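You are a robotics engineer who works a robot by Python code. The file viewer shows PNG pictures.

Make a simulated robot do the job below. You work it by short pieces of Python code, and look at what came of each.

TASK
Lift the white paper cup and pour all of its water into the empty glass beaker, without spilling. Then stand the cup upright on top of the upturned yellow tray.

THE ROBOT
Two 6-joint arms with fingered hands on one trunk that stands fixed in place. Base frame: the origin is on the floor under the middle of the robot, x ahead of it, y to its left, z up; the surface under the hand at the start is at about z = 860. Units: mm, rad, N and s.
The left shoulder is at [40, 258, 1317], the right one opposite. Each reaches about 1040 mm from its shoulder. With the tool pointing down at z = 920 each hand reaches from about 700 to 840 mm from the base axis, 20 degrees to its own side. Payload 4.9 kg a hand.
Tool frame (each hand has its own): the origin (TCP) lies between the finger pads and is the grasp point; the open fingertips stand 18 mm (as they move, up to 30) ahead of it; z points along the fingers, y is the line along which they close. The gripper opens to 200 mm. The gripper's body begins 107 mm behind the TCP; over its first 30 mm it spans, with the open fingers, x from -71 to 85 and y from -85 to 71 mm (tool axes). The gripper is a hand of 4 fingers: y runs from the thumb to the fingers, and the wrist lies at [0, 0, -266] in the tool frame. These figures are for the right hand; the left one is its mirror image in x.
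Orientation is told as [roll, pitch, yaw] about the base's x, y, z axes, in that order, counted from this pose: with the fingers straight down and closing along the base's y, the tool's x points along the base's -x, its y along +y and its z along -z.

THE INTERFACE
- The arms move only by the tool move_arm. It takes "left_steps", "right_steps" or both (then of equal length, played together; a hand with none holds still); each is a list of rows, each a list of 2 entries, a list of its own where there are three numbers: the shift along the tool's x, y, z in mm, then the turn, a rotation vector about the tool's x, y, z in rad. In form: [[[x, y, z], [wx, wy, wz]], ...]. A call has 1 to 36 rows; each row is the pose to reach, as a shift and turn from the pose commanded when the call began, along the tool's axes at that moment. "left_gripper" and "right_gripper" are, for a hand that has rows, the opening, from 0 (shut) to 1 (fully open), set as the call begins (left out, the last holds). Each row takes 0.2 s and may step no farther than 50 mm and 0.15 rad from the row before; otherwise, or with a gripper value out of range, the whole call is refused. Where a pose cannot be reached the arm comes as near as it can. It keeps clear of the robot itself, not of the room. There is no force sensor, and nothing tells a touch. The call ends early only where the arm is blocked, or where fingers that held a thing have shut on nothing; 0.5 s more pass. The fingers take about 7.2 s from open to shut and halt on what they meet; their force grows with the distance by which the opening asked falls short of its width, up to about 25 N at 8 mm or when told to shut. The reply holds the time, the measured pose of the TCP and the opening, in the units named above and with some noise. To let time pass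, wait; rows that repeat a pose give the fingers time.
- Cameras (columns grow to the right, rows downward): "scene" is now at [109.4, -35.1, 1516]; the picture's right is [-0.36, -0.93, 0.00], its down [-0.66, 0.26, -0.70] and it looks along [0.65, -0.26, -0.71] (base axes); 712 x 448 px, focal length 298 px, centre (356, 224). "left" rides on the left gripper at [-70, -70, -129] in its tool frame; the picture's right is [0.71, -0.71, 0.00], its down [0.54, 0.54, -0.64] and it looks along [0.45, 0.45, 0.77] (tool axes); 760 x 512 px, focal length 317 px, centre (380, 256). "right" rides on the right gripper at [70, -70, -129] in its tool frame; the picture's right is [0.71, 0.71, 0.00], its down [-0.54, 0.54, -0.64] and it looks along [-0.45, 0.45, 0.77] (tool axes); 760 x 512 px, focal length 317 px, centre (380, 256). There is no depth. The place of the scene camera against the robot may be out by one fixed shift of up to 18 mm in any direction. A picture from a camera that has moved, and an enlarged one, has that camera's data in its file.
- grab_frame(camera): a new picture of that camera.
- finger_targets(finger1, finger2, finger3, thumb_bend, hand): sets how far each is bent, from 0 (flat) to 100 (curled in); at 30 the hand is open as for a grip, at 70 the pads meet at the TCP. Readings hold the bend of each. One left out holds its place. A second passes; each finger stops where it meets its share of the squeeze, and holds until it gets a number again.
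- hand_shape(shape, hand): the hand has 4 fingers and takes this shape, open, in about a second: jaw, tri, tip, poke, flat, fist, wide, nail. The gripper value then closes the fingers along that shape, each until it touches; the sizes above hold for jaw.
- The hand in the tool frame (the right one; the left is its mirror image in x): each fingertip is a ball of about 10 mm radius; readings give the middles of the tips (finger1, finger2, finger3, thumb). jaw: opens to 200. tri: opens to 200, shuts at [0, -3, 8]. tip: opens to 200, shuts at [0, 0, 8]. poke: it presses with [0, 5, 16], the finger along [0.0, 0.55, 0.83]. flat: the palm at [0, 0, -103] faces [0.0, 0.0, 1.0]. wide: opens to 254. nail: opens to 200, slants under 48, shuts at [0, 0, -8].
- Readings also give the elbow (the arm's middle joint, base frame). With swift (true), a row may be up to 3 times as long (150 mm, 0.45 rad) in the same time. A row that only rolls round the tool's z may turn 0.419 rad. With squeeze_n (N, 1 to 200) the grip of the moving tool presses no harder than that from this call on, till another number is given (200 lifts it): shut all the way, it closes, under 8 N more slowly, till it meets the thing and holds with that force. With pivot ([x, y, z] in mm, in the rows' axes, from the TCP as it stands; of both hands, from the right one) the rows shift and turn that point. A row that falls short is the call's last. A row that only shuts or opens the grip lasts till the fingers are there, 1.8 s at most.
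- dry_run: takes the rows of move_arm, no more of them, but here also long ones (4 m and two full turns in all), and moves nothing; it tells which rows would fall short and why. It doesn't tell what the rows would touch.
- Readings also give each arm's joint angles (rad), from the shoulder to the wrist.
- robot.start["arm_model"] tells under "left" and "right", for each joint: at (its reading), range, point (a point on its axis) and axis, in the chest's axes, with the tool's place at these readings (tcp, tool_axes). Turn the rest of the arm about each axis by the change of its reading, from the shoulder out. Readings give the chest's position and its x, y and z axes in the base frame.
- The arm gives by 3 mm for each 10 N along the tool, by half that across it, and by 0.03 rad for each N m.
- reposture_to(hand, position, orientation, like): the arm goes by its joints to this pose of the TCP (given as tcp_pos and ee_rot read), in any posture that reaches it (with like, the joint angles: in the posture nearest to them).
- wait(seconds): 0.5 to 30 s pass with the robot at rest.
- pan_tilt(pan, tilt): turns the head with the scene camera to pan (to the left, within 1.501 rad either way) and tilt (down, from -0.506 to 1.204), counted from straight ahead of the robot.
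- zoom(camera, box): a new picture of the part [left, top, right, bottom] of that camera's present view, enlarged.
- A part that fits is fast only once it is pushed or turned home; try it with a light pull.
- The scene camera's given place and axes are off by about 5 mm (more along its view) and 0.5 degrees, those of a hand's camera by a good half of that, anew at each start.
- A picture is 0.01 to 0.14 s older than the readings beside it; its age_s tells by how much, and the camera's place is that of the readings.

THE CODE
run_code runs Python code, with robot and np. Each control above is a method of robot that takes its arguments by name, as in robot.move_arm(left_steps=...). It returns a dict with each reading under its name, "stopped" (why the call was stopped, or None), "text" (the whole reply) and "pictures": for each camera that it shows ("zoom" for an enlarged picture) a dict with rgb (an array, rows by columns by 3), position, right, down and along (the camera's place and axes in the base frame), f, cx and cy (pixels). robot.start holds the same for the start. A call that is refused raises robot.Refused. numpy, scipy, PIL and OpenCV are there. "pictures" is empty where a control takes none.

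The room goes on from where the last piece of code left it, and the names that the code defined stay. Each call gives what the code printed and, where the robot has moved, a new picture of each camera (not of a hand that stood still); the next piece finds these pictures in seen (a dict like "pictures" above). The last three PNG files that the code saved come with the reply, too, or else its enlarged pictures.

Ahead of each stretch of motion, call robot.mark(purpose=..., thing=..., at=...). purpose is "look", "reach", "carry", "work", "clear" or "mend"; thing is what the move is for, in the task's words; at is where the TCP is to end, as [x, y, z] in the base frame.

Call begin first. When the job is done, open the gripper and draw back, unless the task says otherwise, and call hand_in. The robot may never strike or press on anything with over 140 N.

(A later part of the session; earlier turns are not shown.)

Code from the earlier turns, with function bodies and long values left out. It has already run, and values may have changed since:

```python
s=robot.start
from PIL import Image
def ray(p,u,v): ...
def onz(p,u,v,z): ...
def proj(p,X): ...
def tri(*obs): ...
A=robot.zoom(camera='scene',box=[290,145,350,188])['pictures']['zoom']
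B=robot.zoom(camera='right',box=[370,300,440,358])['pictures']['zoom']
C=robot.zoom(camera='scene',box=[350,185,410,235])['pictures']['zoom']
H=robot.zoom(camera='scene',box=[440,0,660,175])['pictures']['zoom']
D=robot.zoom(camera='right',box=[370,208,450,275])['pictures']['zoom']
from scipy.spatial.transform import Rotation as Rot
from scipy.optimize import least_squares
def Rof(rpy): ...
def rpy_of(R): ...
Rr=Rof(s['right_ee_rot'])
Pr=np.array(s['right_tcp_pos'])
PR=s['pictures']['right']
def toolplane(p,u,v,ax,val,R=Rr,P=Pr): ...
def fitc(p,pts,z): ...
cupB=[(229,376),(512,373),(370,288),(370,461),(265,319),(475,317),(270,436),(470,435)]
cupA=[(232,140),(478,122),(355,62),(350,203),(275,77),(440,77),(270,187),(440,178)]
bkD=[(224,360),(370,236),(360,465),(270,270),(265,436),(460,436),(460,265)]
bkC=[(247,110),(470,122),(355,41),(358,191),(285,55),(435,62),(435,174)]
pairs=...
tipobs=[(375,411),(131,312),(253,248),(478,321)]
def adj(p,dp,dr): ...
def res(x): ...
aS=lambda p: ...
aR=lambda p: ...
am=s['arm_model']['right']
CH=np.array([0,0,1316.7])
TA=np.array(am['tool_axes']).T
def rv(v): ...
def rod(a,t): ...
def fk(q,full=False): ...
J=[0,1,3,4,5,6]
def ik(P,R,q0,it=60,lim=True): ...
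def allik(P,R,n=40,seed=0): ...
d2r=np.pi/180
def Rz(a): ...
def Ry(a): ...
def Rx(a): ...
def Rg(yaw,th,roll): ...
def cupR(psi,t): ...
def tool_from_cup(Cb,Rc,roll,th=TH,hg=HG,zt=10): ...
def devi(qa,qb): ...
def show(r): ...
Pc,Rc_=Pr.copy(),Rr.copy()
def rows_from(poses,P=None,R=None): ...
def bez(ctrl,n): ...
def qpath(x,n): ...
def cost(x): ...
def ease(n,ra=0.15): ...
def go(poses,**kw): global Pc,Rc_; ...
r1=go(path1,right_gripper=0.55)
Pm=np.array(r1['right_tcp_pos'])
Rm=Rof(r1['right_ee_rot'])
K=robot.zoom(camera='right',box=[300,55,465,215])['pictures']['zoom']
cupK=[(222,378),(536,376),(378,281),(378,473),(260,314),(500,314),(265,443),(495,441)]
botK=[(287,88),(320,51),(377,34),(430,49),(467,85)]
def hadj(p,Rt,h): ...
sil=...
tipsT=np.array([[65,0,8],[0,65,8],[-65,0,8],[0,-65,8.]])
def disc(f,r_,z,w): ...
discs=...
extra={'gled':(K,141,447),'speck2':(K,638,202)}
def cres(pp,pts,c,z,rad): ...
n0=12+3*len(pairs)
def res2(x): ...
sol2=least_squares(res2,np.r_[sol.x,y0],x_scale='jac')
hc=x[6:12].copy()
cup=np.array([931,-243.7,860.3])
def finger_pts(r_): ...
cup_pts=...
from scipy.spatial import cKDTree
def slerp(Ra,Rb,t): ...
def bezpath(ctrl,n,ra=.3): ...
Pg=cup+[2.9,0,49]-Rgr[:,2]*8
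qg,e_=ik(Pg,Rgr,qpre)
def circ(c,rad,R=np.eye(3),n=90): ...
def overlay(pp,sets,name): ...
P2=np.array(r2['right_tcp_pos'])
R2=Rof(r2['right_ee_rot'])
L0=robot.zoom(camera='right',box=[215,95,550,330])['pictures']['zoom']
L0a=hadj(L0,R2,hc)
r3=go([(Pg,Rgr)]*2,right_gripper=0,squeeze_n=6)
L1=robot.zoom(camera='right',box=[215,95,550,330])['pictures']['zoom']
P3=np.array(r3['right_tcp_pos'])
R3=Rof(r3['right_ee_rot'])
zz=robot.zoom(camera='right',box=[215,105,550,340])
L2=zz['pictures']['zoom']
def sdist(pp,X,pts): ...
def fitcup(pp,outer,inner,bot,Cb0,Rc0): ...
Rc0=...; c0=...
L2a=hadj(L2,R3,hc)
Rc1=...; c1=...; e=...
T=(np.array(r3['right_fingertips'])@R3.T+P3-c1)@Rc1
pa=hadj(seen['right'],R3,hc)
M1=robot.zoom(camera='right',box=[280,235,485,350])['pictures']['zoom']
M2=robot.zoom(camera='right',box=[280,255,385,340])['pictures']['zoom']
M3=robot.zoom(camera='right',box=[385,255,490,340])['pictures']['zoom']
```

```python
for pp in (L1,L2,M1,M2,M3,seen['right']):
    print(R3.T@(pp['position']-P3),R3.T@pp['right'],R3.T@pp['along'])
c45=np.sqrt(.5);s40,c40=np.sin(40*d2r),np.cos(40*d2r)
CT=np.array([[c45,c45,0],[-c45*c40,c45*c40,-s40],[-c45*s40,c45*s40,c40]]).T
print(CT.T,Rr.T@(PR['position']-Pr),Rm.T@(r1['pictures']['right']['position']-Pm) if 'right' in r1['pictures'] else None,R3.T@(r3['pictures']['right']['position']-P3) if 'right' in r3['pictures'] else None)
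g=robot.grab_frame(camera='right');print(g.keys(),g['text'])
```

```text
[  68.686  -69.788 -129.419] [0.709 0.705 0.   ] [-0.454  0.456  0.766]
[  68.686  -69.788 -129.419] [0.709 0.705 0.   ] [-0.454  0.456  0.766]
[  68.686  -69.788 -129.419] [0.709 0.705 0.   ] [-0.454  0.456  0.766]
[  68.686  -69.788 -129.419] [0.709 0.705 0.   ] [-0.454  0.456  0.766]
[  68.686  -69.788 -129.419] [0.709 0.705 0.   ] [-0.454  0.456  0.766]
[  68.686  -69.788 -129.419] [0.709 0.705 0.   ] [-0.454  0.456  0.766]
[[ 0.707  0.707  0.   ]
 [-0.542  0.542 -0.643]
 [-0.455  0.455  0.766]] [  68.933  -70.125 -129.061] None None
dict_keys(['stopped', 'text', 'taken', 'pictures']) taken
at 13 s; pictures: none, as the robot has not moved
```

```python
def tcam(pp,h,P=np.zeros(3),R=np.eye(3)):
    q=dict(pp);M=R@rv(h[3:6])@CT
    q['position']=P+R@(np.array([70,-70,-129.])+h[:3]);q['right'],q['down'],q['along']=M.T
    return q
def campose(pp):
    R=np.array([pp['right'],pp['down'],pp['along']]).T@CT.T;R=Rot.from_matrix(R).as_matrix()
    return pp['position']-R@np.array([70,-70,-129.]),R
def avgpose(*ps): return np.mean([a for a,b in ps],0),Rot.from_matrix([b for a,b in ps]).mean().as_matrix()
PC3=seen['right']
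discs2=discs+[(2,2,1,M2,143,276),(2,1,1,M3,584,278),(2,0,1,L2,596,97),(2,3,1,L2,198,134),(2,2,0,PC3,255,373),(2,0,0,PC3,561,165),(2,3,0,PC3,198,158)]
def res3(x):
    h=x[:6];y=x[6:];r=[*(h[:3]/3),*(h[3:]/0.004)]
    for pp,f,pts in sil:
        for u,v in pts:
            o,d=ray(tcam(pp,h),u,v);r.append((np.linalg.norm(np.cross(tipsT[f]-o,d))-y[16])/1.0)
    for st,f,j,pp,u,v in discs2:
        if f==3: continue
        X=disc(f,y[st*4+j*2],y[st*4+j*2+1],y[12+j+(2 if f==3 else 0)])
        o,d=ray(tcam(pp,h),u,v);r+=list(np.cross(X-o,d)/(0.6 if st<2 else 3))
    r+=list((y[12:16]-[12,11,12,11])/2)
    return np.array(r)
so=least_squares(res3,np.r_[np.zeros(6),94,-58,107,-19,86,-55,78,-15,75,-50,56,-15,12,11,12,11,10],x_scale='jac');print(so.cost,so.x);print(so.fun)
h3=so.x[:6]
for st,f,j,pp,u,v in discs2:
    print(st,f,j,toolplane(tcam(pp,h3),u,v,1 if f in(0,2) else 0,(-1 if f in (0,2) else 1)*so.x[18+j],np.eye(3),np.zeros(3)))
```

```text
3.780448543542618 [ -3.337   0.964   0.925  -0.001   0.001  -0.001  91.813 -57.969 105.374
 -19.05   86.387 -54.181  79.782 -14.094  75.321 -48.149  60.308 -10.266
  11.165  10.242  12.     11.     10.347]
[-1.112  0.321  0.308 -0.239  0.223 -0.25   0.043  0.169 -0.345 -0.1
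  0.029 -0.025 -0.122 -0.268 -0.131  0.246  0.425  0.235  0.081 -0.045
 -0.18  -0.15  -0.123 -0.098 -0.098 -0.092  0.217  0.309  0.022  0.323
 -0.082 -0.048 -0.107 -0.161  0.125 -0.137 -0.203 -0.143  0.378 -0.875
  1.068  0.779 -0.101  0.564 -0.091  0.074 -0.033  0.046  0.163 -0.089
 -0.024  0.092 -0.122 -0.265  0.516 -0.607 -0.413  0.01  -0.217 -0.065
  0.17  -0.155  0.15  -0.141  0.227 -0.372  0.284 -0.162  0.147  0.203
  0.114 -0.353  0.065 -0.009 -0.418 -0.379  0.     0.   ]
0 0 0 [ 91.86  -11.165 -57.653]
0 0 1 [105.209 -10.242 -19.192]
0 2 0 [-91.543 -11.165 -58.229]
0 2 1 [-107.71   -10.242  -18.224]
0 1 1 [ 10.242 104.102 -19.277]
0 3 0 [ 11.165 -91.858 -57.199]
0 3 1 [  10.242 -105.676  -18.777]
1 0 0 [ 86.421 -11.165 -54.271]
1 0 1 [ 79.9   -10.242 -14.033]
1 2 0 [-86.161 -11.165 -54.226]
1 2 1 [-78.585 -10.242 -14.617]
1 1 1 [ 10.242  80.234 -14.074]
1 3 0 [ 11.165 -89.4   -55.24 ]
1 3 1 [ 10.242 -71.843 -18.197]
2 2 1 [-58.872 -10.242 -10.87 ]
2 1 1 [ 10.242  58.118 -11.631]
2 0 1 [ 61.379 -10.242 -12.726]
2 3 1 [ 10.242 -54.677 -17.007]
2 2 0 [-76.351 -11.165 -46.821]
2 0 0 [ 75.364 -11.165 -49.937]
2 3 0 [ 11.165 -78.4   -50.665]
at 13 s; pictures: none, as the robot has not moved
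```

```python
T0=avgpose((Pr,Rr),campose(PR),(np.array(am['tcp'])+CH,Rot.from_matrix(TA).as_matrix()))
T1=avgpose((Pm,Rm),campose(K));T2=avgpose((P2,R2),campose(L0),(P3,R3),campose(L2))
L0out=[(195,443),(568,449),(380,484),(260,474),(500,477)];L0in=[(380,426),(300,428),(470,431)];L0bot=[(380,26),(320,42),(440,42),(287,72),(477,72)]
extra2={'gled':(168,338),'speck2':(653.5,169.5),'plate':(73,248.5)}
def res4(x):
    y=x[n0:];h=h3+x[6:12]
    r=[*(x[0:3]/11),*(x[3:6]/0.007),*(x[6:9]/.7),*(x[9:12]/0.003)]
    es=y[9:27].reshape(3,6);r+=list((es/[.4,.4,.4,.0015,.0015,.0015]).ravel())
    S_=lambda q:adj(q,x[0:3],x[3:6]);H0=lambda q:tcam(q,h+es[0],*T0);H1=lambda q:tcam(q,h+es[1],*T1);H2_=lambda q:tcam(q,h+es[2],*T2)
    zt=y[0]
    for i,(k,(a,b)) in enumerate(pairs.items()):
        X=x[12+3*i:15+3*i]
        ob=[(S_(a[0]),a[1:]),(H0(b[0]),b[1:])]
        if k in extra: ob.append((H1(K),extra[k][1:]))
        if k in extra2: ob.append((H2_(L0),extra2[k]))
        for pp,uv in ob: r+=list((proj(pp,X)[0]-uv)/pp['f']/0.001)
        if k in('speck','speck2'): r.append((X[2]-zt)/0.3)
    r.append((zt-860)/5)
    r+=list(((proj(S_(H),np.array(s['right_fingertips'])@T0[1].T+T0[0])-tipobs)/2.5).ravel())
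    cc,cz,cr,cb=y[1:3],y[3],y[4],y[27]
    rim=circ([*cc,cz],cr,n=360);bo=circ([*cc,zt],cb,n=360);br=circ(y[5:8],y[8],n=360)
    for pp,pts in((S_(A),cupA),(H0(B),cupB),(H1(K),cupK),(H2_(L0),L0out)): r+=list((sdist(pp,rim,pts)-1.5)/.6)
    r+=list((sdist(H2_(L0),rim,L0in)+1.5)/.6)
    for pp,pts in((H2_(L0),L0bot),(H1(K),botK),(H0(B),[(267,103),(300,71),(355,59),(405,70),(440,105)]),(S_(A),[(301,378),(330,399),(378,406),(425,395),(453,368)])): r+=list(sdist(pp,bo,pts)/.6)
    for pp,pts in((S_(C),bkC),(H0(D),bkD)): r+=list((sdist(pp,br,pts)-1.2)/.6)
    return np.array(r)
xi=np.r_[sol2.x[:n0],860,931,-244,950,38,668,-342,954,34,np.zeros(18),27];xi[6:12]=0
sol4=least_squares(res4,xi,x_scale='jac');x=sol4.x;y=x[n0:]
print(sol4.cost,len(sol4.fun),np.abs(sol4.fun).max());print('scene',x[:6],'hand',x[6:12]);print('table',y[0],'cup',y[1:5],y[27],'beaker',y[5:9]);print(y[9:27])
for i,k in enumerate(pairs):print(k,x[12+3*i:15+3*i])
hc=h3+x[6:12];sc=x[:6].copy();RH=y[3]-y[0];RR=y[4];RB=y[27]
def fitcup(pp,outer,inner,bot,Cb0,Rc0):
    def f(x):
        R=Rc0@rv([x[3],x[4],0]);c=Cb0+x[:3];rim=circ(c+R[:,2]*RH,RR,R,720)
        return np.r_[sdist(pp,rim,outer)-1.5,sdist(pp,rim,inner)+1.5,sdist(pp,circ(c,RB,R,720),bot)]
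    so=least_squares(f,np.zeros(5),x_scale=[1,1,1,.01,.01],method='lm');x=so.x
    return Cb0+x[:3],Rc0@rv([x[3],x[4],0]),so.fun
L2a=tcam(L2,hc,*T2)
c1,Rc1,e=fitcup(L2a,[(195,430),(562,436),(380,488),(260,474),(500,477)],[(380,393),(300,397),(470,401)],[(380,25),(320,42),(440,40),(290,70),(472,70)],cup,np.eye(3));print(c1,Rc1[:,2],e)
T=(np.array(r3['right_fingertips'])@T2[1].T+T2[0]-c1)@Rc1;print(T,np.hypot(T[:,0],T[:,1])-(26.8+.118*T[:,2]))
overlay(L2a,[(circ(c1,RB,Rc1),(255,0,0)),(circ(c1+Rc1[:,2]*RH,RR,Rc1),(255,0,0))],'o1.png')
```

```text
23.758554155224196 165 1.8711148446789947
scene [-10.606  -2.439  -6.788   0.004   0.007  -0.011] hand [-0.04  -0.304 -0.121  0.002 -0.002  0.   ]
table 859.0116577193377 cup [ 931.969 -243.823  949.798   37.617] 26.672495033166662 beaker [ 668.305 -341.369  953.423   34.058]
[-0.009 -0.074 -0.01   0.    -0.     0.     0.088 -0.128  0.031  0.001
  0.001  0.    -0.092  0.103 -0.061 -0.001 -0.001 -0.001]
gled [1090.044 -343.606  867.691]
yled [1055.286 -409.428  867.408]
plate [1012.057 -357.165  859.966]
plate2 [1100.805 -484.14   859.802]
speck [ 654.513 -396.528  859.004]
speck2 [ 961.961 -162.067  858.971]
stain [ 768.448 -715.321  905.361]
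stain2 [ 876.799 -620.342  908.5  ]
stain3 [ 898.037 -638.044  906.285]
stain4 [ 700.941 -548.383  907.834]
lab1 [ 716.087 -472.314  891.611]
lab2 [ 670.094 -492.902  867.147]
[ 938.104 -243.733  861.899] [-0.1   -0.009  0.995] [-1.136 -1.154  0.613  0.116  0.428  0.101  0.071 -0.028  0.735  0.142
  0.308 -0.169 -0.295]
[[-24.136  30.979  35.423]
 [ 25.267  28.313  61.239]
 [ 26.022 -26.778  61.151]
 [-25.705 -30.045  34.94 ]] [8.292 3.921 3.324 8.617]
at 13 s; pictures: o1.png
```

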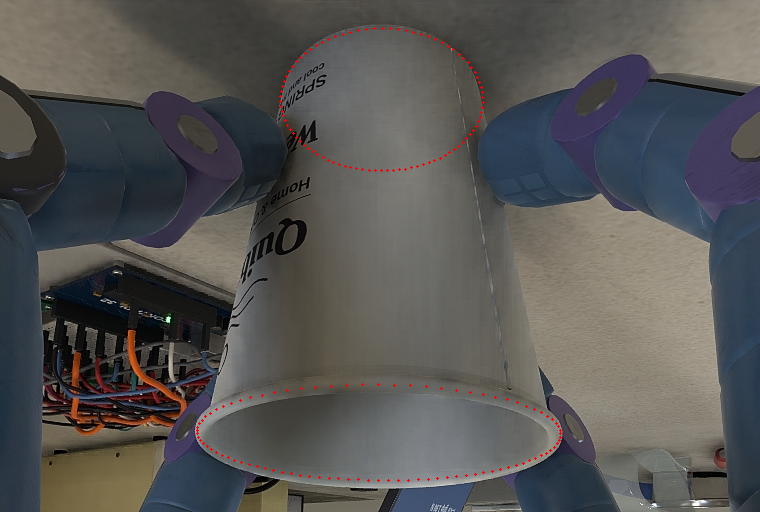

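```python
bk=np.array([668.3,-341.4,954.5]);ZT=859.3
gx,gy,gz=np.meshgrid(np.arange(-39.5,40),np.arange(-39.5,40),np.arange(3.5,91),indexing='ij')
ins=np.hypot(gx,gy)<26.4+.118*gz;GX,GZ=gx[ins],gz[ins]
def Vt(t): return ((GZ-91)*np.cos(t*d2r)-(GX-37.1)*np.sin(t*d2r)<0).sum()/1000
for z in (903,906,909,912): print(z,onz(tcam(K,hc,*T1),378,331,z)[0]-932,26.4+.118*(z-859),(GZ<z-859).sum()/1000)
print([(t,round(Vt(t))) for t in range(40,90,4)])
def setgrip(c,Rc,T):
    global gP,gR
    z=Rc[:,2];xx=T[1]@np.array([-c45,c45,0]);xx-=z*(xx@z);xx/=np.linalg.norm(xx);Rc=np.array([xx,np.cross(z,xx),z]).T
    gP=Rc.T@(T[0]-c);gR=Rc.T@T[1]
setgrip(c1,Rc1,T2);print(gP,gR[:,2])
LIP=np.array([39,0,91.])
def pourpose(phi,t,sig,back,up,side=0):
    Rc=Rz(phi)@Ry(t)@Rz(sig);L=bk+Rz(phi)@[-back,side,up];c=L-Rz(phi)@Ry(t)@LIP
    return c+Rc@gP,Rc@gR
for phi in (-80,-95,-110,-125):
  for sg in (10,25):
    print('phi',phi,'sig',sg);q=np.array([.45,.55,0,1.2,2.2,-1.9,1.5])
    for t,back,up in [(110,8,15),(95,10,15),(80,12,16),(65,12,20),(50,14,26),(35,22,32)]:
        P,R=pourpose(phi,t,sg,back,up);q,e=ik(P,R,q);print('  ',t,q,round(e,3))
```

```text
903 37.457209421751486 31.592 109.828
906 33.62281747951397 31.945999999999998 119.344
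909 29.788425537276453 32.3 129.084
912 25.954033595038936 32.653999999999996 138.984
[(40, 168), (44, 153), (48, 136), (52, 118), (56, 98), (60, 78), (64, 59), (68, 41), (72, 26), (76, 14), (80, 4), (84, 0), (88, 0)]
[-1.663  0.872 55.32 ] [ 0.439 -0.011 -0.899]
phi -80 sig 10
   110 [ 1.065  0.426  0.     0.201  2.814 -2.862  1.564] 0.005
   95 [ 0.824  0.438  0.     0.77   2.58  -2.621  1.6  ] 0.0
   80 [ 0.755  0.417  0.     1.035  2.351 -2.58   1.661] 0.0
   65 [ 0.723  0.362  0.     1.227  2.163 -2.664  1.779] 0.0
   50 [ 0.703  0.266  0.     1.375  2.031 -2.862  1.959] 0.018
   35 [ 1.687  0.229  0.     0.146  2.862 -2.862  3.002] 2.235
phi -80 sig 25
   110 [ 0.793  0.466  0.     0.625  2.774 -2.51   1.243] 0.0
   95 [ 0.698  0.48   0.     0.935  2.511 -2.366  1.238] 0.0
   80 [ 0.652  0.464  0.     1.162  2.274 -2.338  1.294] 0.0
   65 [ 0.633  0.413  0.     1.339  2.059 -2.411  1.389] 0.0
   50 [ 0.622  0.317  0.     1.482  1.857 -2.572  1.501] 0.0
   35 [ 0.603  0.165  0.     1.591  1.619 -2.769  1.572] 0.0
phi -95 sig 10
   110 [ 0.62   0.513  0.     0.899  2.625 -2.145  1.363] 0.0
   95 [ 0.598  0.515  0.     1.1    2.367 -2.099  1.461] 0.0
   80 [ 0.609  0.475  0.     1.251  2.131 -2.167  1.608] 0.0
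   65 [ 0.639  0.394  0.     1.359  1.932 -2.341  1.78 ] 0.0
   50 [ 0.673  0.269  0.     1.427  1.762 -2.596  1.956] 0.0
   35 [ 0.696  0.108  0.     1.45   1.578 -2.862  2.098] 0.008
phi -95 sig 25
   110 [ 0.495  0.548  0.     1.052  2.592 -1.911  1.033] 0.0
   95 [ 0.487  0.556  0.     1.23   2.325 -1.876  1.137] 0.0
   80 [ 0.507  0.521  0.     1.371  2.072 -1.949  1.287] 0.0
   65 [ 0.546  0.439  0.     1.475  1.851 -2.13   1.452] 0.0
   50 [ 0.588  0.307  0.     1.544  1.65  -2.385  1.599] 0.0
   35 [ 0.617  0.131  0.     1.57   1.406 -2.629  1.674] 0.0
phi -110 sig 10
   110 [ 0.372  0.593  0.     1.232  2.481 -1.618  1.215] 0.0
   95 [ 0.407  0.588  0.     1.359  2.191 -1.653  1.425] 0.0
   80 [ 0.477  0.524  0.     1.442  1.937 -1.827  1.659] 0.0
   65 [ 0.563  0.413  0.     1.481  1.739 -2.105  1.877] 0.0
   50 [ 0.647  0.265  0.     1.472  1.573 -2.424  2.06 ] 0.0
   35 [ 0.72   0.099  0.     1.41   1.376 -2.694  2.177] 0.0
phi -110 sig 25
   110 [ 0.267  0.621  0.     1.348  2.456 -1.399  0.895] 0.0
   95 [ 0.305  0.623  0.     1.47   2.137 -1.435  1.126] 0.0
   80 [ 0.38   0.561  0.     1.553  1.856 -1.623  1.375] 0.0
   65 [ 0.473  0.444  0.     1.594  1.643 -1.922  1.587] 0.0
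   50 [ 0.564  0.283  0.     1.591  1.459 -2.258  1.744] 0.0
   35 [ 0.639  0.102  0.     1.536  1.228 -2.525  1.814] 0.0
phi -125 sig 10
   110 [ 0.169  0.657  0.     1.49   2.33  -1.13   1.128] 0.0
   95 [ 0.245  0.643  0.     1.575  1.969 -1.251  1.486] 0.0
   80 [ 0.365  0.552  0.     1.607  1.708 -1.551  1.798] 0.0
   65 [ 0.499  0.414  0.     1.587  1.54  -1.932  2.033] 0.0
   50 [ 0.627  0.253  0.     1.51   1.404 -2.303  2.207] 0.0
   35 [ 0.744  0.096  0.     1.366  1.233 -2.578  2.316] 0.0
phi -125 sig 25
   110 [ 0.085  0.666  0.     1.582  2.287 -0.924  0.824] 0.0
   95 [ 0.159  0.659  0.     1.669  1.864 -1.053  1.237] 0.0
   80 [ 0.282  0.568  0.     1.705  1.583 -1.381  1.561] 0.0
   65 [ 0.419  0.422  0.     1.691  1.415 -1.788  1.775] 0.0
   50 [ 0.55   0.249  0.     1.622  1.27  -2.174  1.915] 0.0
   35 [ 0.667  0.08   0.     1.49   1.077 -2.448  1.98 ] 0.0
at 13 s; pictures: none, as the robot has not moved
```

```python
Plift=Pg+[-25,0,55];Rlift=gR.copy()
pp,e=bezpath([Pc,Pc+[0,0,30],Plift],9,.45)
path3=[(a,slerp(Rc_,Rlift,t**1.5)) for a,t in zip(pp,e)]
q=qg
for P,R in path3:
    q,e_=ik(P,R,q);print(P,q,round(e_,4))
robot.mark(purpose='carry',thing='white paper cup',at=pourpose(-112,35,30,24,32)[0].tolist())
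r4=go(path3)
L3=robot.zoom(camera='right',box=[215,105,550,340])['pictures']['zoom']
def cup_in_tool(): return -gR.T@gP,gR.T
def showcup(pp,name='o1.png',extra=[]):
    c,R=cup_in_tool();overlay(tcam(pp,hc),[(circ(c,RB,R),(255,0,0)),(circ(c+R[:,2]*RH,RR,R),(255,0,0))]+extra,name)
showcup(L3)
```

```text
[ 929.644 -243.7    917.632] [ 1.139 -0.019  0.     0.396  0.293 -1.145 -0.452] 0.0
[ 929.39  -243.7    922.269] [ 1.137 -0.019  0.     0.413  0.299 -1.166 -0.446] 0.0
[ 928.276 -243.7    929.926] [ 1.135 -0.02   0.     0.438  0.311 -1.204 -0.433] 0.0
[ 925.278 -243.7    940.328] [ 1.132 -0.02   0.     0.475  0.329 -1.265 -0.412] 0.0
[ 919.892 -243.7    951.637] [ 1.127 -0.021  0.     0.52   0.353 -1.342 -0.385] 0.0
[ 913.856 -243.7    960.629] [ 1.123 -0.022  0.     0.558  0.376 -1.412 -0.359] 0.0
[ 908.918 -243.7    966.588] [ 1.12  -0.023  0.     0.583  0.393 -1.464 -0.34 ] 0.0
[ 905.748 -243.7    969.982] [ 1.119 -0.024  0.     0.598  0.403 -1.495 -0.328] 0.0
[ 904.661 -243.7    971.084] [ 1.118 -0.024  0.     0.602  0.407 -1.505 -0.323] 0.0
time: 14.8
right_tcp_pos: [905.8, -244.8, 971.9]
right_ee_rot: [0.329, -0.323, -0.841]
right_opening: 65.4
right_shape: jaw
right_bend: [58.0, 59.0, 59.0, 56.0]
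right_fingertips: [[40.4, -0.5, 7.1], [1.2, 37.7, 7.6], [-38.0, -0.4, 7.5], [-0.2, -41.2, 6.7]]
right_joint angles: [1.122, -0.023, 0.0, 0.593, 0.407, -1.497, -0.326]
right_elbow: [390.0, -250.9, 1183.1]
right joints allow a turn about the tool's z of: [3.316, -2.618]
head pan, tilt: [-0.374, 0.794]
stopped None wanted [ 904.661 -243.7    971.084] [ 0.326 -0.323 -0.841]
at 15 s; pictures: scene, right, o1.png
```

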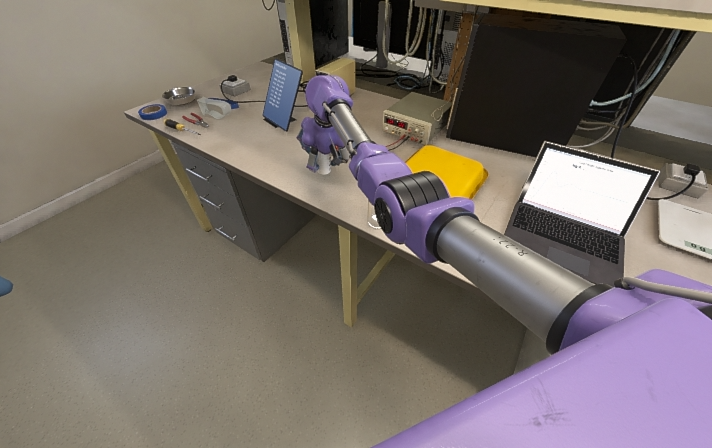

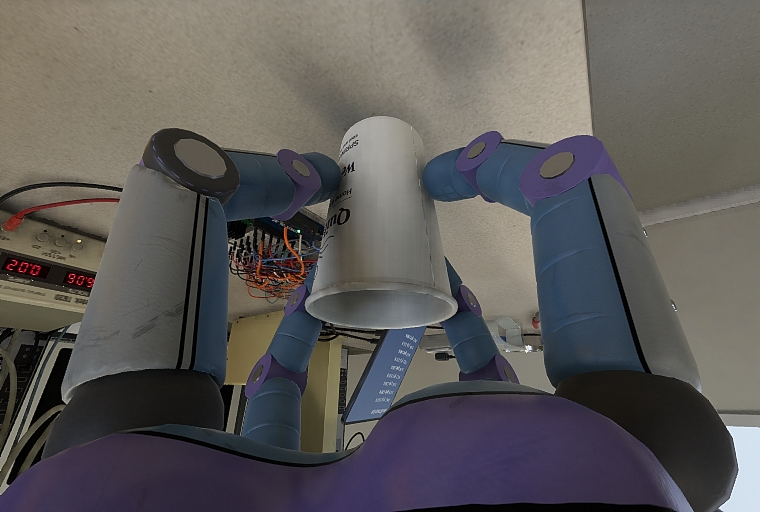

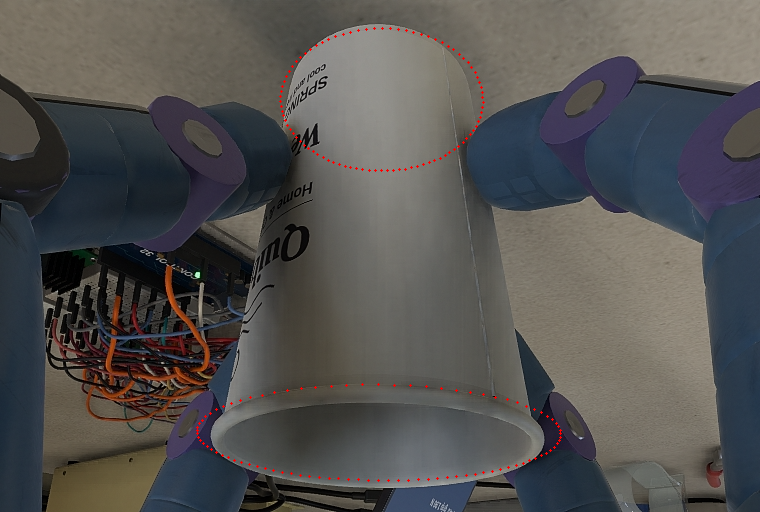

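```python
w=robot.wait(seconds=0.7);print(w['time'],w['right_opening'],w['right_fingertips'])
L4=robot.zoom(camera='right',box=[215,105,550,340])['pictures']['zoom'];showcup(L4)
S3=robot.zoom(camera='scene',box=[285,130,365,185])['pictures']['zoom'];Image.fromarray(S3['rgb']).save('o2.png')
```

```text
15.5 65.9 [[39.7, -0.4, 6.8], [0.6, 37.8, 6.9], [-38.6, -0.6, 6.0], [-0.2, -41.2, 6.7]]
at 15 s; pictures: scene, o1.png, o2.png
```

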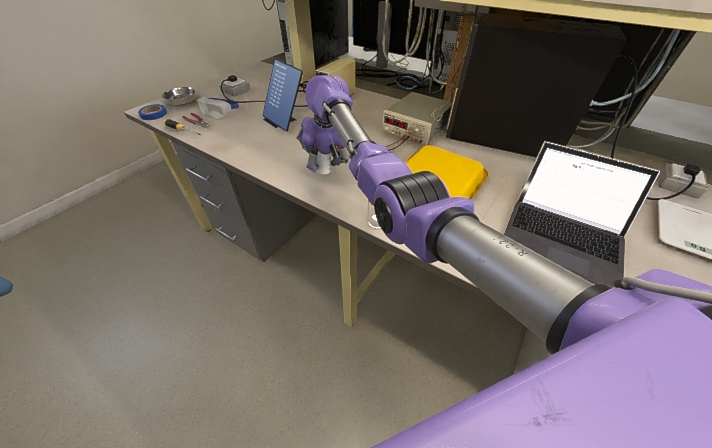

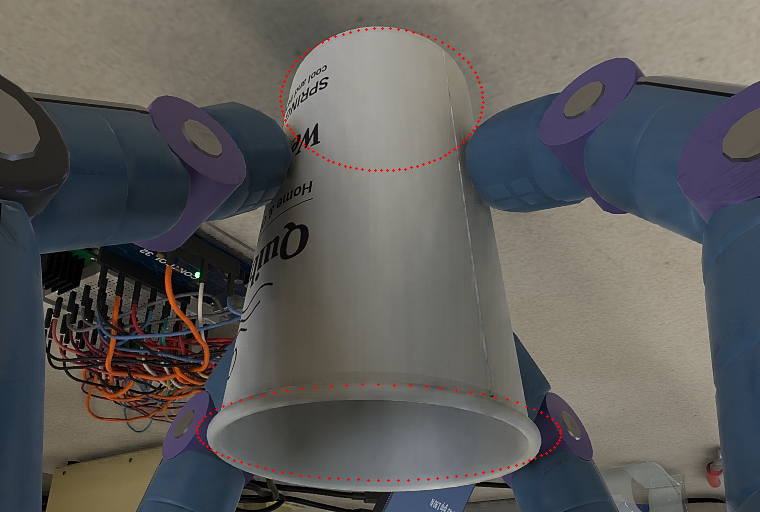

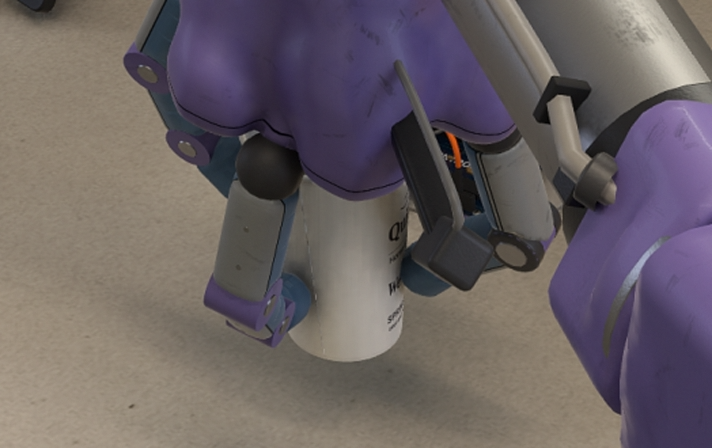

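```python
def oval(c,R,rad,ey,ex,n=720):
    a=np.linspace(0,2*np.pi,n,endpoint=False);return c+np.c_[rad*(1+ex)*np.cos(a),rad*(1-ey)*np.sin(a),0*a]@R.T
def fitoval(pp,outer,inner,bot,k=1.0,more=None):
    c0,R0_=cup_in_tool();pp=tcam(pp,hc)
    def f(x):
        R=R0_@rv([x[3],x[4],0]);c=c0+x[:3];rim=oval(c+R[:,2]*RH,R,RR,x[5],k*x[5]);bo=oval(c,R,RB,x[6],k*x[6])
        r=np.r_[sdist(pp,rim,outer)-1.5,sdist(pp,rim,inner)+1.5,sdist(pp,bo,bot)]
        return r if more is None else np.r_[r,more(rim,bo)]
    so=least_squares(f,np.r_[np.zeros(5),.1,.05],method='lm');x=so.x
    return c0+x[:3],R0_@rv([x[3],x[4],0]),x,np.sqrt((so.fun**2).mean())
o4=[(207,436),(541,440),(380,491),(260,475),(500,474)];i4=[(380,400),(300,405),(470,411)];b4=[(380,26),(330,40),(430,39),(298,70),(461,70)]
o3=[(210,440),(544,436),(380,488),(260,474),(500,472)];i3=[(380,403),(300,409),(470,411)];b3=[(380,24),(330,38),(430,37),(298,68),(462,68)]
for k in (0,0.5,1):
  for dat in ((L3,o3,i3,b3),(L4,o4,i4,b4)):
    c,R,x,e=fitoval(*dat,k);T=(np.array(w['right_fingertips'])-c)@R
    print(k,gR@x[:3],x[3:],round(e,2),np.hypot(T[:,0],T[:,1])-(26.8+.118*T[:,2]),T[:,2])
```

```text
0 [-2.654 -0.419  1.364] [-0.002  0.017  0.133  0.134] 0.16 [5.415 5.106 3.644 5.301] [34.837 59.547 61.019 35.067]
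0 [-2.024 -0.386  1.643] [0.005 0.002 0.139 0.135] 0.13 [5.686 5.665 3.594 5.168] [34.659 58.659 60.537 35.322]
0.5 [-0.9   -0.426  0.846] [-0.002  0.026  0.119  0.119] 0.16 [6.69  3.456 1.937 6.626] [35.101 60.271 61.737 35.319]
0.5 [-0.23  -0.389  1.096] [0.005 0.013 0.125 0.12 ] 0.14 [7.004 3.963 1.785 6.542] [34.946 59.459 61.343 35.608]
1 [ 0.462 -0.431  0.459] [-0.002  0.033  0.109  0.107] 0.16 [7.735 2.236 0.671 7.706] [35.267 60.789 62.252 35.477]
1 [ 1.159 -0.391  0.69 ] [0.006 0.021 0.114 0.108] 0.14 [8.082 2.708 0.448 7.663] [35.126 60.031 61.917 35.784]
at 15 s; pictures: none, as the robot has not moved
```

```python
c,R,x,e=fitoval(L4,o4,i4,b4,0);setgrip(c,R,(np.zeros(3),np.eye(3)));print(gP,gR[:,2])
bpts=np.vstack([circ([bk[0],bk[1],z],35.3) for z in np.linspace(ZT,bk[2],30)]+[np.array([[bk[0]-12,bk[1]+39,bk[2]]])]);bt=cKDTree(bpts)
hp=np.vstack([finger_pts(40),[[70,-70,-129,24],[55,-55,-160,20],[0,0,-150,48]]]+[[[50*a,50*b,-135,28]] for a,b in((1,0),(0,1),(-1,0),(0,-1),(.7,.7),(-.7,.7),(.7,-.7),(-.7,-.7))])
def cup_of(P,R): Rc=R@gR.T;return P-Rc@gP,Rc
def check(path,q,every=1):
    prev=None
    for i,(P,R) in enumerate(path):
        q,e_=ik(P,R,q);c,Rc=cup_of(P,R);W=hp[:,:3]@R.T+P;Cw=cup_pts@Rc.T+c
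        st=(0,0) if prev is None else (np.linalg.norm(P-prev[0]),Rot.from_matrix(prev[1].T@R).magnitude());prev=(P,R)
        if i%every==0 or i==len(path)-1: print(i,P.round(),q[J].round(2),round(e_,3),'tilt %.0f hand %.0f cup %.0f low %.0f step %.1f %.3f'%(np.arccos(np.clip(Rc[2,2],-1,1))/d2r,(bt.query(W)[0]-hp[:,3]).min(),bt.query(Cw)[0].min(),min((W[:,2]-hp[:,3]).min(),Cw[:,2].min()),*st))
    return q
PHI=-112
Pe,Re=pourpose(PHI,35,30,24,33)
sm=lambda u:(lambda v:v*v*(3-2*v))(np.clip(u,0,1))
pp,e=bezpath([Pc,Pc+[-70,0,18],Pe+[45,40,5],Pe],26,.3)
dR=Rot.from_matrix(gR.T@Rc_).as_rotvec()
path4=[(a,Rz(PHI)@Ry(35*np.clip((u-.45)/.55,0,1)**1.6)@Rz(112-82*u)@gR@rv(dR*(1-u))) for a,u in zip(pp,e)]
q=check(path4,np.array(r4['right_joint angles']),2)
from scipy.interpolate import PchipInterpolator as PC
tt=[35,48,60,72,84,96,110]
fS=PC(tt,[30,20,14,10,8,8,8]);fB=PC(tt,[24,13,12,12,12,10,8]);fU=PC(tt,[33,28,22,17,15,15,16])
pour=lambda t:pourpose(PHI,t,float(fS(t)),float(fB(t)),float(fU(t)))
q=check([pour(t) for t in range(35,111,5)],q)
print(robot.dry_run(right_steps=rows_from(path4+[pour(t) for t in (45,55,65,75,85,95,110)]))['text'])
```

```text
[ 0.251  1.543 53.67 ] [ 0.44  -0.017 -0.898]
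0 [ 904. -244.  971.] [ 1.11 -0.02  0.61  0.41 -1.51 -0.32] 0.0 tilt 0 hand 109 cup 187 low 917 step 0.0 0.000
2 [ 898. -244.  973.] [ 1.08 -0.03  0.67  0.4  -1.55 -0.25] 0.0 tilt 0 hand 111 cup 181 low 919 step 3.8 0.025
4 [ 886. -243.  975.] [ 1.03 -0.05  0.77  0.38 -1.62 -0.14] 0.0 tilt 0 hand 110 cup 171 low 921 step 6.8 0.045
6 [ 869. -243.  978.] [ 0.97 -0.07  0.89  0.34 -1.72  0.03] 0.0 tilt 0 hand 96 cup 155 low 924 step 9.8 0.066
8 [ 846. -242.  981.] [ 0.92 -0.1   0.99  0.3  -1.82  0.22] 0.0 tilt 0 hand 84 cup 136 low 927 step 11.7 0.079
10 [ 823. -241.  983.] [ 0.88 -0.14  1.07  0.25 -1.92  0.42] 0.0 tilt 0 hand 79 cup 116 low 929 step 11.7 0.079
12 [ 799. -242.  984.] [ 0.84 -0.16  1.14  0.24 -2.02  0.61] 0.0 tilt 1 hand 77 cup 98 low 930 step 11.7 0.080
14 [ 776. -243.  984.] [ 0.79 -0.17  1.23  0.3  -2.13  0.81] 0.0 tilt 5 hand 74 cup 80 low 928 step 11.7 0.089
16 [ 753. -246.  983.] [ 0.75 -0.14  1.33  0.45 -2.24  1.04] 0.0 tilt 11 hand 52 cup 62 low 925 step 11.7 0.099
18 [ 730. -252.  982.] [ 0.7  -0.08  1.43  0.67 -2.36  1.29] 0.0 tilt 19 hand 29 cup 45 low 923 step 11.2 0.104
20 [ 714. -259.  981.] [ 0.66 -0.01  1.5   0.9  -2.43  1.51] 0.0 tilt 27 hand 14 cup 30 low 921 step 8.2 0.082
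22 [ 704. -266.  980.] [ 0.64  0.05  1.54  1.06 -2.46  1.65] 0.0 tilt 32 hand 5 cup 20 low 920 step 5.3 0.055
24 [ 699. -269.  980.] [ 0.62  0.09  1.55  1.15 -2.46  1.71] 0.0 tilt 35 hand 1 cup 16 low 920 step 2.3 0.024
25 [ 699. -270.  980.] [ 0.62  0.1   1.56  1.16 -2.46  1.71] 0.0 tilt 35 hand 1 cup 15 low 920 step 0.8 0.008
0 [ 699. -270.  980.] [ 0.62  0.1   1.56  1.16 -2.46  1.71] 0.0 tilt 35 hand 1 cup 15 low 920 step 0.0 0.000
1 [ 697. -275.  983.] [ 0.62  0.16  1.55  1.29 -2.43  1.81] 0.0 tilt 40 hand -0 cup 13 low 924 step 6.1 0.115
2 [ 695. -279.  985.] [ 0.61  0.22  1.55  1.39 -2.39  1.87] 0.0 tilt 45 hand -0 cup 11 low 928 step 4.9 0.109
3 [ 695. -280.  988.] [ 0.6   0.27  1.54  1.48 -2.32  1.89] 0.0 tilt 50 hand 1 cup 12 low 932 step 3.0 0.103
4 [ 694. -281.  990.] [ 0.59  0.32  1.53  1.56 -2.24  1.9 ] 0.0 tilt 55 hand 3 cup 12 low 937 step 2.4 0.099
5 [ 694. -283.  992.] [ 0.57  0.37  1.52  1.63 -2.15  1.88] 0.0 tilt 60 hand 3 cup 13 low 942 step 2.4 0.095
6 [ 693. -284.  994.] [ 0.55  0.41  1.5   1.7  -2.06  1.85] 0.0 tilt 65 hand 4 cup 13 low 947 step 2.6 0.093
7 [ 692. -286.  996.] [ 0.52  0.45  1.48  1.77 -1.97  1.81] 0.0 tilt 70 hand 4 cup 13 low 952 step 2.9 0.092
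8 [ 692. -288.  999.] [ 0.5   0.49  1.46  1.84 -1.89  1.76] 0.0 tilt 75 hand 5 cup 14 low 958 step 3.6 0.090
9 [ 691. -290. 1002.] [ 0.48  0.52  1.44  1.92 -1.82  1.7 ] 0.0 tilt 80 hand 7 cup 15 low 961 step 3.9 0.089
10 [ 689. -293. 1005.] [ 0.45  0.54  1.42  2.   -1.75  1.63] 0.0 tilt 85 hand 8 cup 17 low 962 step 4.5 0.087
11 [ 688. -297. 1008.] [ 0.43  0.57  1.39  2.08 -1.69  1.55] 0.0 tilt 90 hand 8 cup 19 low 961 step 5.2 0.087
12 [ 686. -301. 1012.] [ 0.41  0.58  1.36  2.17 -1.64  1.47] 0.0 tilt 95 hand 7 cup 21 low 959 step 5.6 0.087
13 [ 685. -305. 1014.] [ 0.39  0.59  1.33  2.27 -1.61  1.39] 0.0 tilt 100 hand 6 cup 23 low 956 step 5.4 0.087
14 [ 683. -310. 1017.] [ 0.38  0.59  1.29  2.36 -1.59  1.32] 0.0 tilt 105 hand 5 cup 25 low 954 step 5.5 0.087
15 [ 681. -314. 1020.] [ 0.37  0.59  1.24  2.46 -1.59  1.25] 0.0 tilt 110 hand 4 cup 25 low 952 step 5.5 0.087
every row is in reach
right fingertips at the last pose, as now bent (base frame): [[708.0, -316.0, 1051.0], [711.0, -323.0, 997.0], [661.0, -302.0, 991.0], [656.0, -293.0, 1045.0]]
at 15 s; pictures: scene
```

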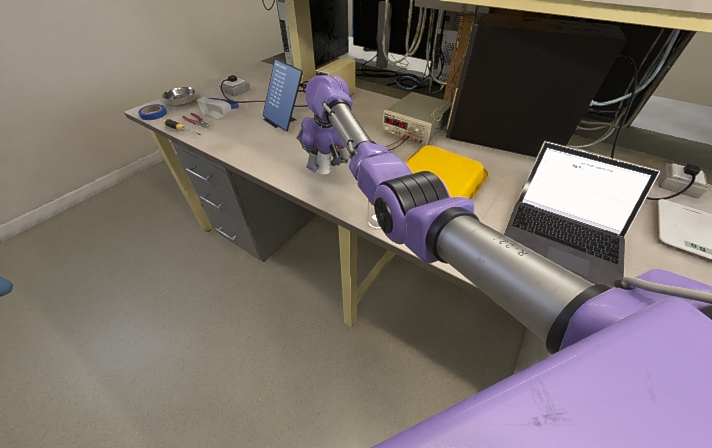

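```python
def fpts(js,rad):
    out=[]
    for i in range(3):
        for t in np.linspace(0,1,9): out.append([*(js[i]+(js[i+1]-js[i])*t),rad[i]+(rad[i+1]-rad[i])*t])
    o=np.array(out);return np.vstack([np.c_[o[:,0]*c,o[:,0]*s_,o[:,1],o[:,2]] for c,s_ in((1,0),(0,1),(-1,0),(0,-1))])
hp=np.vstack([fpts(np.array([[56,-108.],[76,-48],[59,-11],[39,7]]),[15,15,13,10.3]),hp[108:]])
fS=PC(tt,[26,13,7,3,1,0,0]);fB=PC(tt,[26,15,14,14,14,12,10]);fU=PC(tt,[41,36,31,26,23,23,25])
Pe,Re=pour(35)
pp,e=bezpath([Pc,Pc+[-70,0,20],Pe+[45,40,3],Pe],24,.3)
path4=[(a,Rz(PHI)@Ry(35*np.clip((u-.45)/.55,0,1)**1.6)@Rz(112-86*u)@gR@rv(dR*(1-u))) for a,u in zip(pp,e)]
q=check(path4,np.array(r4['right_joint angles']),4)
q=check([pour(t) for t in range(35,111,5)],q)
print(robot.dry_run(right_steps=rows_from(path4+[pour(t) for t in (45,55,65,75,85,95,110)]))['text'])
```

```text
0 [ 904. -244.  971.] [ 1.11 -0.02  0.61  0.41 -1.51 -0.31] 0.0 tilt 0 hand 109 cup 186 low 917 step 0.0 0.000
4 [ 883. -243.  976.] [ 1.02 -0.05  0.79  0.37 -1.64 -0.1 ] 0.0 tilt 0 hand 106 cup 168 low 923 step 7.9 0.056
8 [ 838. -241.  984.] [ 0.91 -0.12  1.01  0.27 -1.87  0.32] 0.0 tilt 0 hand 82 cup 129 low 930 step 12.6 0.089
12 [ 787. -241.  988.] [ 0.83 -0.17  1.16  0.26 -2.1   0.77] 0.0 tilt 3 hand 76 cup 90 low 933 step 12.6 0.095
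16 [ 737. -248.  989.] [ 0.74 -0.11  1.37  0.62 -2.37  1.3 ] 0.0 tilt 17 hand 38 cup 54 low 930 step 12.6 0.117
20 [ 706. -263.  988.] [ 0.67  0.04  1.51  1.09 -2.53  1.74] 0.0 tilt 31 hand 14 cup 28 low 928 step 6.1 0.065
23 [ 700. -268.  988.] [ 0.66  0.09  1.53  1.21 -2.53  1.83] 0.0 tilt 35 hand 10 cup 22 low 928 step 0.9 0.010
0 [ 700. -268.  988.] [ 0.66  0.09  1.53  1.21 -2.53  1.83] 0.0 tilt 35 hand 10 cup 22 low 928 step 0.0 0.000
1 [ 698. -273.  990.] [ 0.66  0.15  1.51  1.35 -2.53  1.96] 0.0 tilt 40 hand 10 cup 20 low 932 step 6.1 0.135
2 [ 696. -277.  993.] [ 0.66  0.21  1.5   1.47 -2.49  2.04] 0.0 tilt 45 hand 11 cup 19 low 936 step 4.9 0.121
3 [ 695. -279.  996.] [ 0.65  0.26  1.49  1.55 -2.42  2.07] 0.0 tilt 50 hand 12 cup 20 low 941 step 3.2 0.107
4 [ 695. -280.  998.] [ 0.64  0.31  1.48  1.63 -2.33  2.06] 0.0 tilt 55 hand 13 cup 21 low 945 step 2.8 0.098
5 [ 694. -281. 1001.] [ 0.62  0.36  1.46  1.69 -2.25  2.04] 0.0 tilt 60 hand 14 cup 22 low 951 step 2.8 0.095
6 [ 694. -282. 1003.] [ 0.6   0.4   1.45  1.76 -2.16  2.01] 0.0 tilt 65 hand 15 cup 22 low 956 step 2.7 0.093
7 [ 693. -284. 1005.] [ 0.58  0.44  1.43  1.82 -2.07  1.96] 0.0 tilt 70 hand 15 cup 23 low 962 step 2.9 0.092
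8 [ 692. -286. 1007.] [ 0.55  0.47  1.41  1.89 -1.99  1.91] 0.0 tilt 75 hand 16 cup 23 low 968 step 3.3 0.089
9 [ 691. -289. 1010.] [ 0.53  0.5   1.39  1.97 -1.91  1.84] 0.0 tilt 80 hand 16 cup 24 low 969 step 3.5 0.089
10 [ 690. -291. 1013.] [ 0.51  0.53  1.36  2.04 -1.85  1.77] 0.0 tilt 85 hand 17 cup 25 low 970 step 4.3 0.088
11 [ 689. -295. 1016.] [ 0.49  0.55  1.33  2.13 -1.8   1.71] 0.0 tilt 90 hand 18 cup 27 low 971 step 5.2 0.088
12 [ 687. -299. 1019.] [ 0.47  0.56  1.3   2.21 -1.75  1.63] 0.0 tilt 95 hand 18 cup 29 low 971 step 5.5 0.087
13 [ 685. -304. 1022.] [ 0.45  0.57  1.27  2.3  -1.72  1.56] 0.0 tilt 100 hand 18 cup 30 low 969 step 5.5 0.087
14 [ 683. -308. 1026.] [ 0.44  0.58  1.23  2.39 -1.71  1.49] 0.0 tilt 105 hand 18 cup 31 low 967 step 5.7 0.087
15 [ 682. -312. 1029.] [ 0.43  0.58  1.19  2.49 -1.71  1.43] 0.0 tilt 110 hand 17 cup 33 low 965 step 5.8 0.087
every row is in reach
right fingertips at the last pose, as now bent (base frame): [[713.0, -314.0, 1057.0], [709.0, -319.0, 1002.0], [658.0, -300.0, 1003.0], [659.0, -293.0, 1057.0]]
at 15 s; pictures: scene
```

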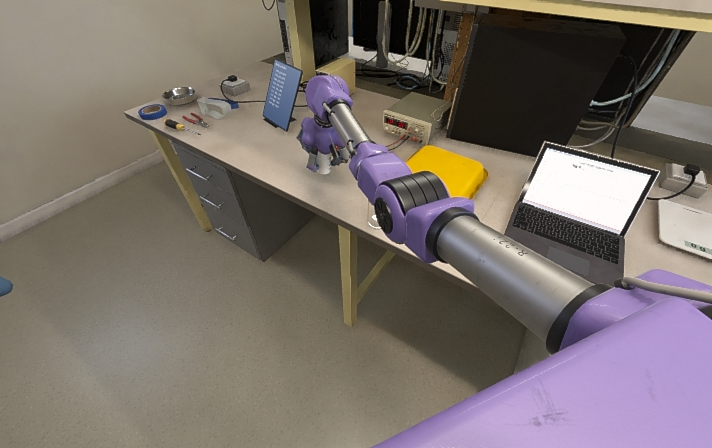

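```python
robot.mark(purpose='carry',thing='white paper cup',at=Pe.tolist())
r5=go(path4,squeeze_n=5)
def look(r,sbox=[330,150,430,235],hbox=[215,105,550,340]):
    Lh=robot.zoom(camera='right',box=hbox)['pictures']['zoom'];Sc=robot.zoom(camera='scene',box=sbox)['pictures']['zoom']
    T=avgpose((np.array(r['right_tcp_pos']),Rof(r['right_ee_rot'])),campose(Lh))
    br=circ(bk-[0,0,1],34.1)
    showcup(Lh,extra=[((br-T[0])@T[1],(0,255,0))])
    c,R=cup_of(*T)
    overlay(adj(Sc,sc[:3],sc[3:]),[(br,(0,255,0)),(circ(c,RB,R),(255,0,0)),(circ(c+R[:,2]*RH,RR,R),(255,0,0))],'o2.png')
    return Lh,Sc,T
L5,S5,T5=look(r5)
```

```text
time: 20.5
right_tcp_pos: [701.2, -268.8, 988.8]
right_ee_rot: [0.096, 0.238, -2.335]
right_opening: 63.6
right_shape: jaw
right_bend: [58.0, 59.0, 59.0, 57.0]
right_fingertips: [[39.8, 0.9, 7.5], [0.6, 37.8, 6.9], [-38.0, -0.2, 7.6], [-0.2, -41.2, 6.7]]
right_joint angles: [0.661, 0.089, 0.0, 1.518, 1.208, -2.532, 1.833]
right_elbow: [294.4, -291.6, 1043.5]
right joints allow a turn about the tool's z of: [1.047, -4.712]
head pan, tilt: [-0.374, 0.794]
stopped None wanted [ 699.555 -268.038  987.55 ] [ 0.097  0.241 -2.334]
at 21 s; pictures: scene, right, o1.png, o2.png
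```

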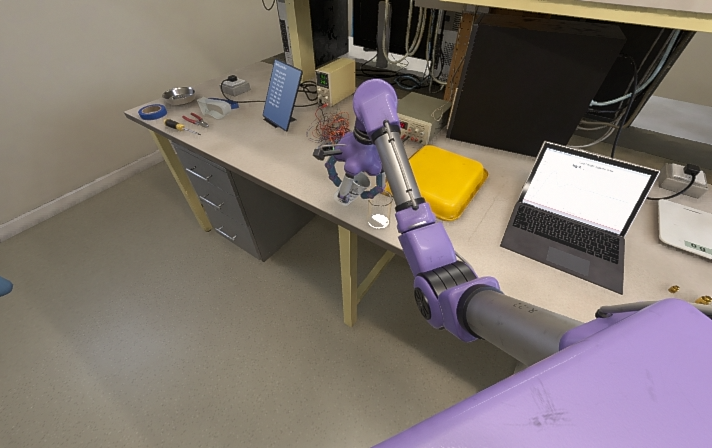

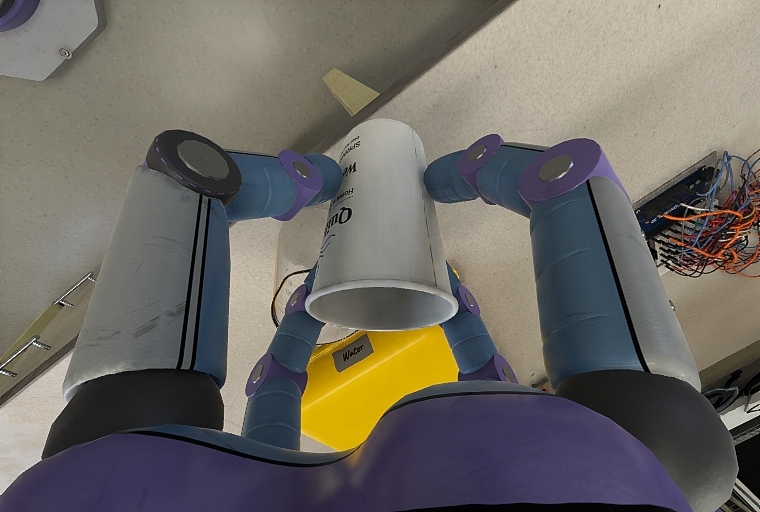

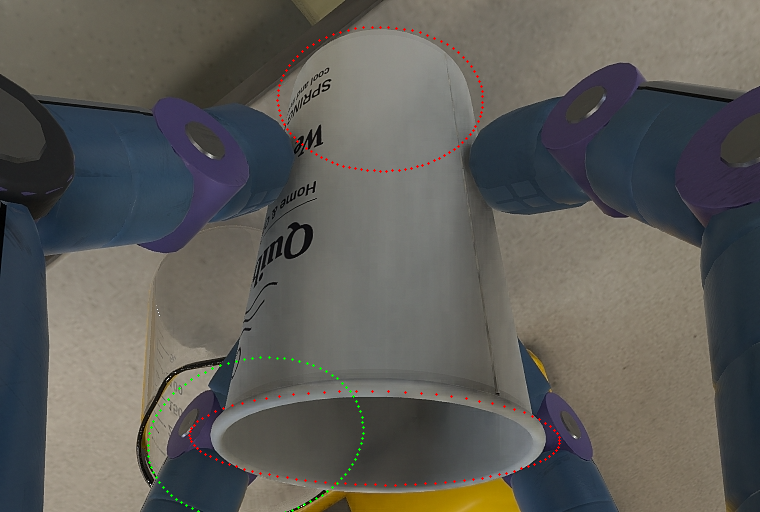

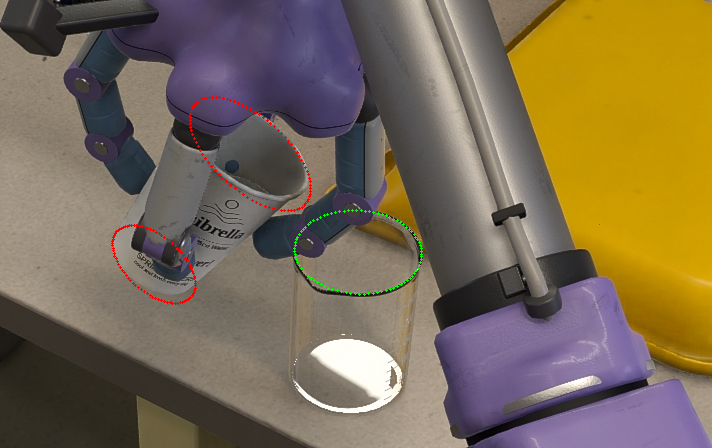

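```python
pour=lambda t:pourpose(PHI,t,float(fS(t)),float(fB(t)),float(fU(t))-1*sm((t-35)/10),-3*sm((t-35)/10))
path5=[pour(35+10*u) for u in ease(7,.4)]
check(path5,np.array(r5['right_joint angles']),3)
robot.mark(purpose='work',thing='white paper cup',at=pour(108)[0].tolist())
r6=go(path5)
L6,S6,T6=look(r6,hbox=[215,140,550,400])
```

```text
0 [ 699. -268.  988.] [ 0.66  0.09  1.52  1.22 -2.53  1.85] 0.0 tilt 35 hand 10 cup 22 low 928 step 0.0 0.000
3 [ 695. -273.  990.] [ 0.66  0.16  1.52  1.39 -2.52  1.99] 0.0 tilt 41 hand 10 cup 19 low 932 step 2.7 0.061
6 [ 693. -276.  992.] [ 0.65  0.21  1.51  1.47 -2.49  2.04] 0.0 tilt 45 hand 10 cup 18 low 935 step 0.3 0.010
time: 22.6
right_tcp_pos: [694.1, -277.0, 992.0]
right_ee_rot: [-0.1, 0.341, -2.535]
right_opening: 63.6
right_shape: jaw
right_bend: [58.0, 59.0, 59.0, 57.0]
right_fingertips: [[39.8, 0.9, 7.5], [0.6, 37.8, 6.9], [-38.0, -0.2, 7.6], [-0.2, -41.2, 6.7]]
right_joint angles: [0.653, 0.211, 0.0, 1.504, 1.471, -2.482, 2.039]
right_elbow: [286.8, -338.3, 1047.6]
right joints allow a turn about the tool's z of: [0.873, -5.061]
head pan, tilt: [-0.374, 0.794]
stopped None wanted [ 693.251 -275.788  991.988] [-0.098  0.34  -2.534]
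at 23 s; pictures: scene, right, o1.png, o2.png
```

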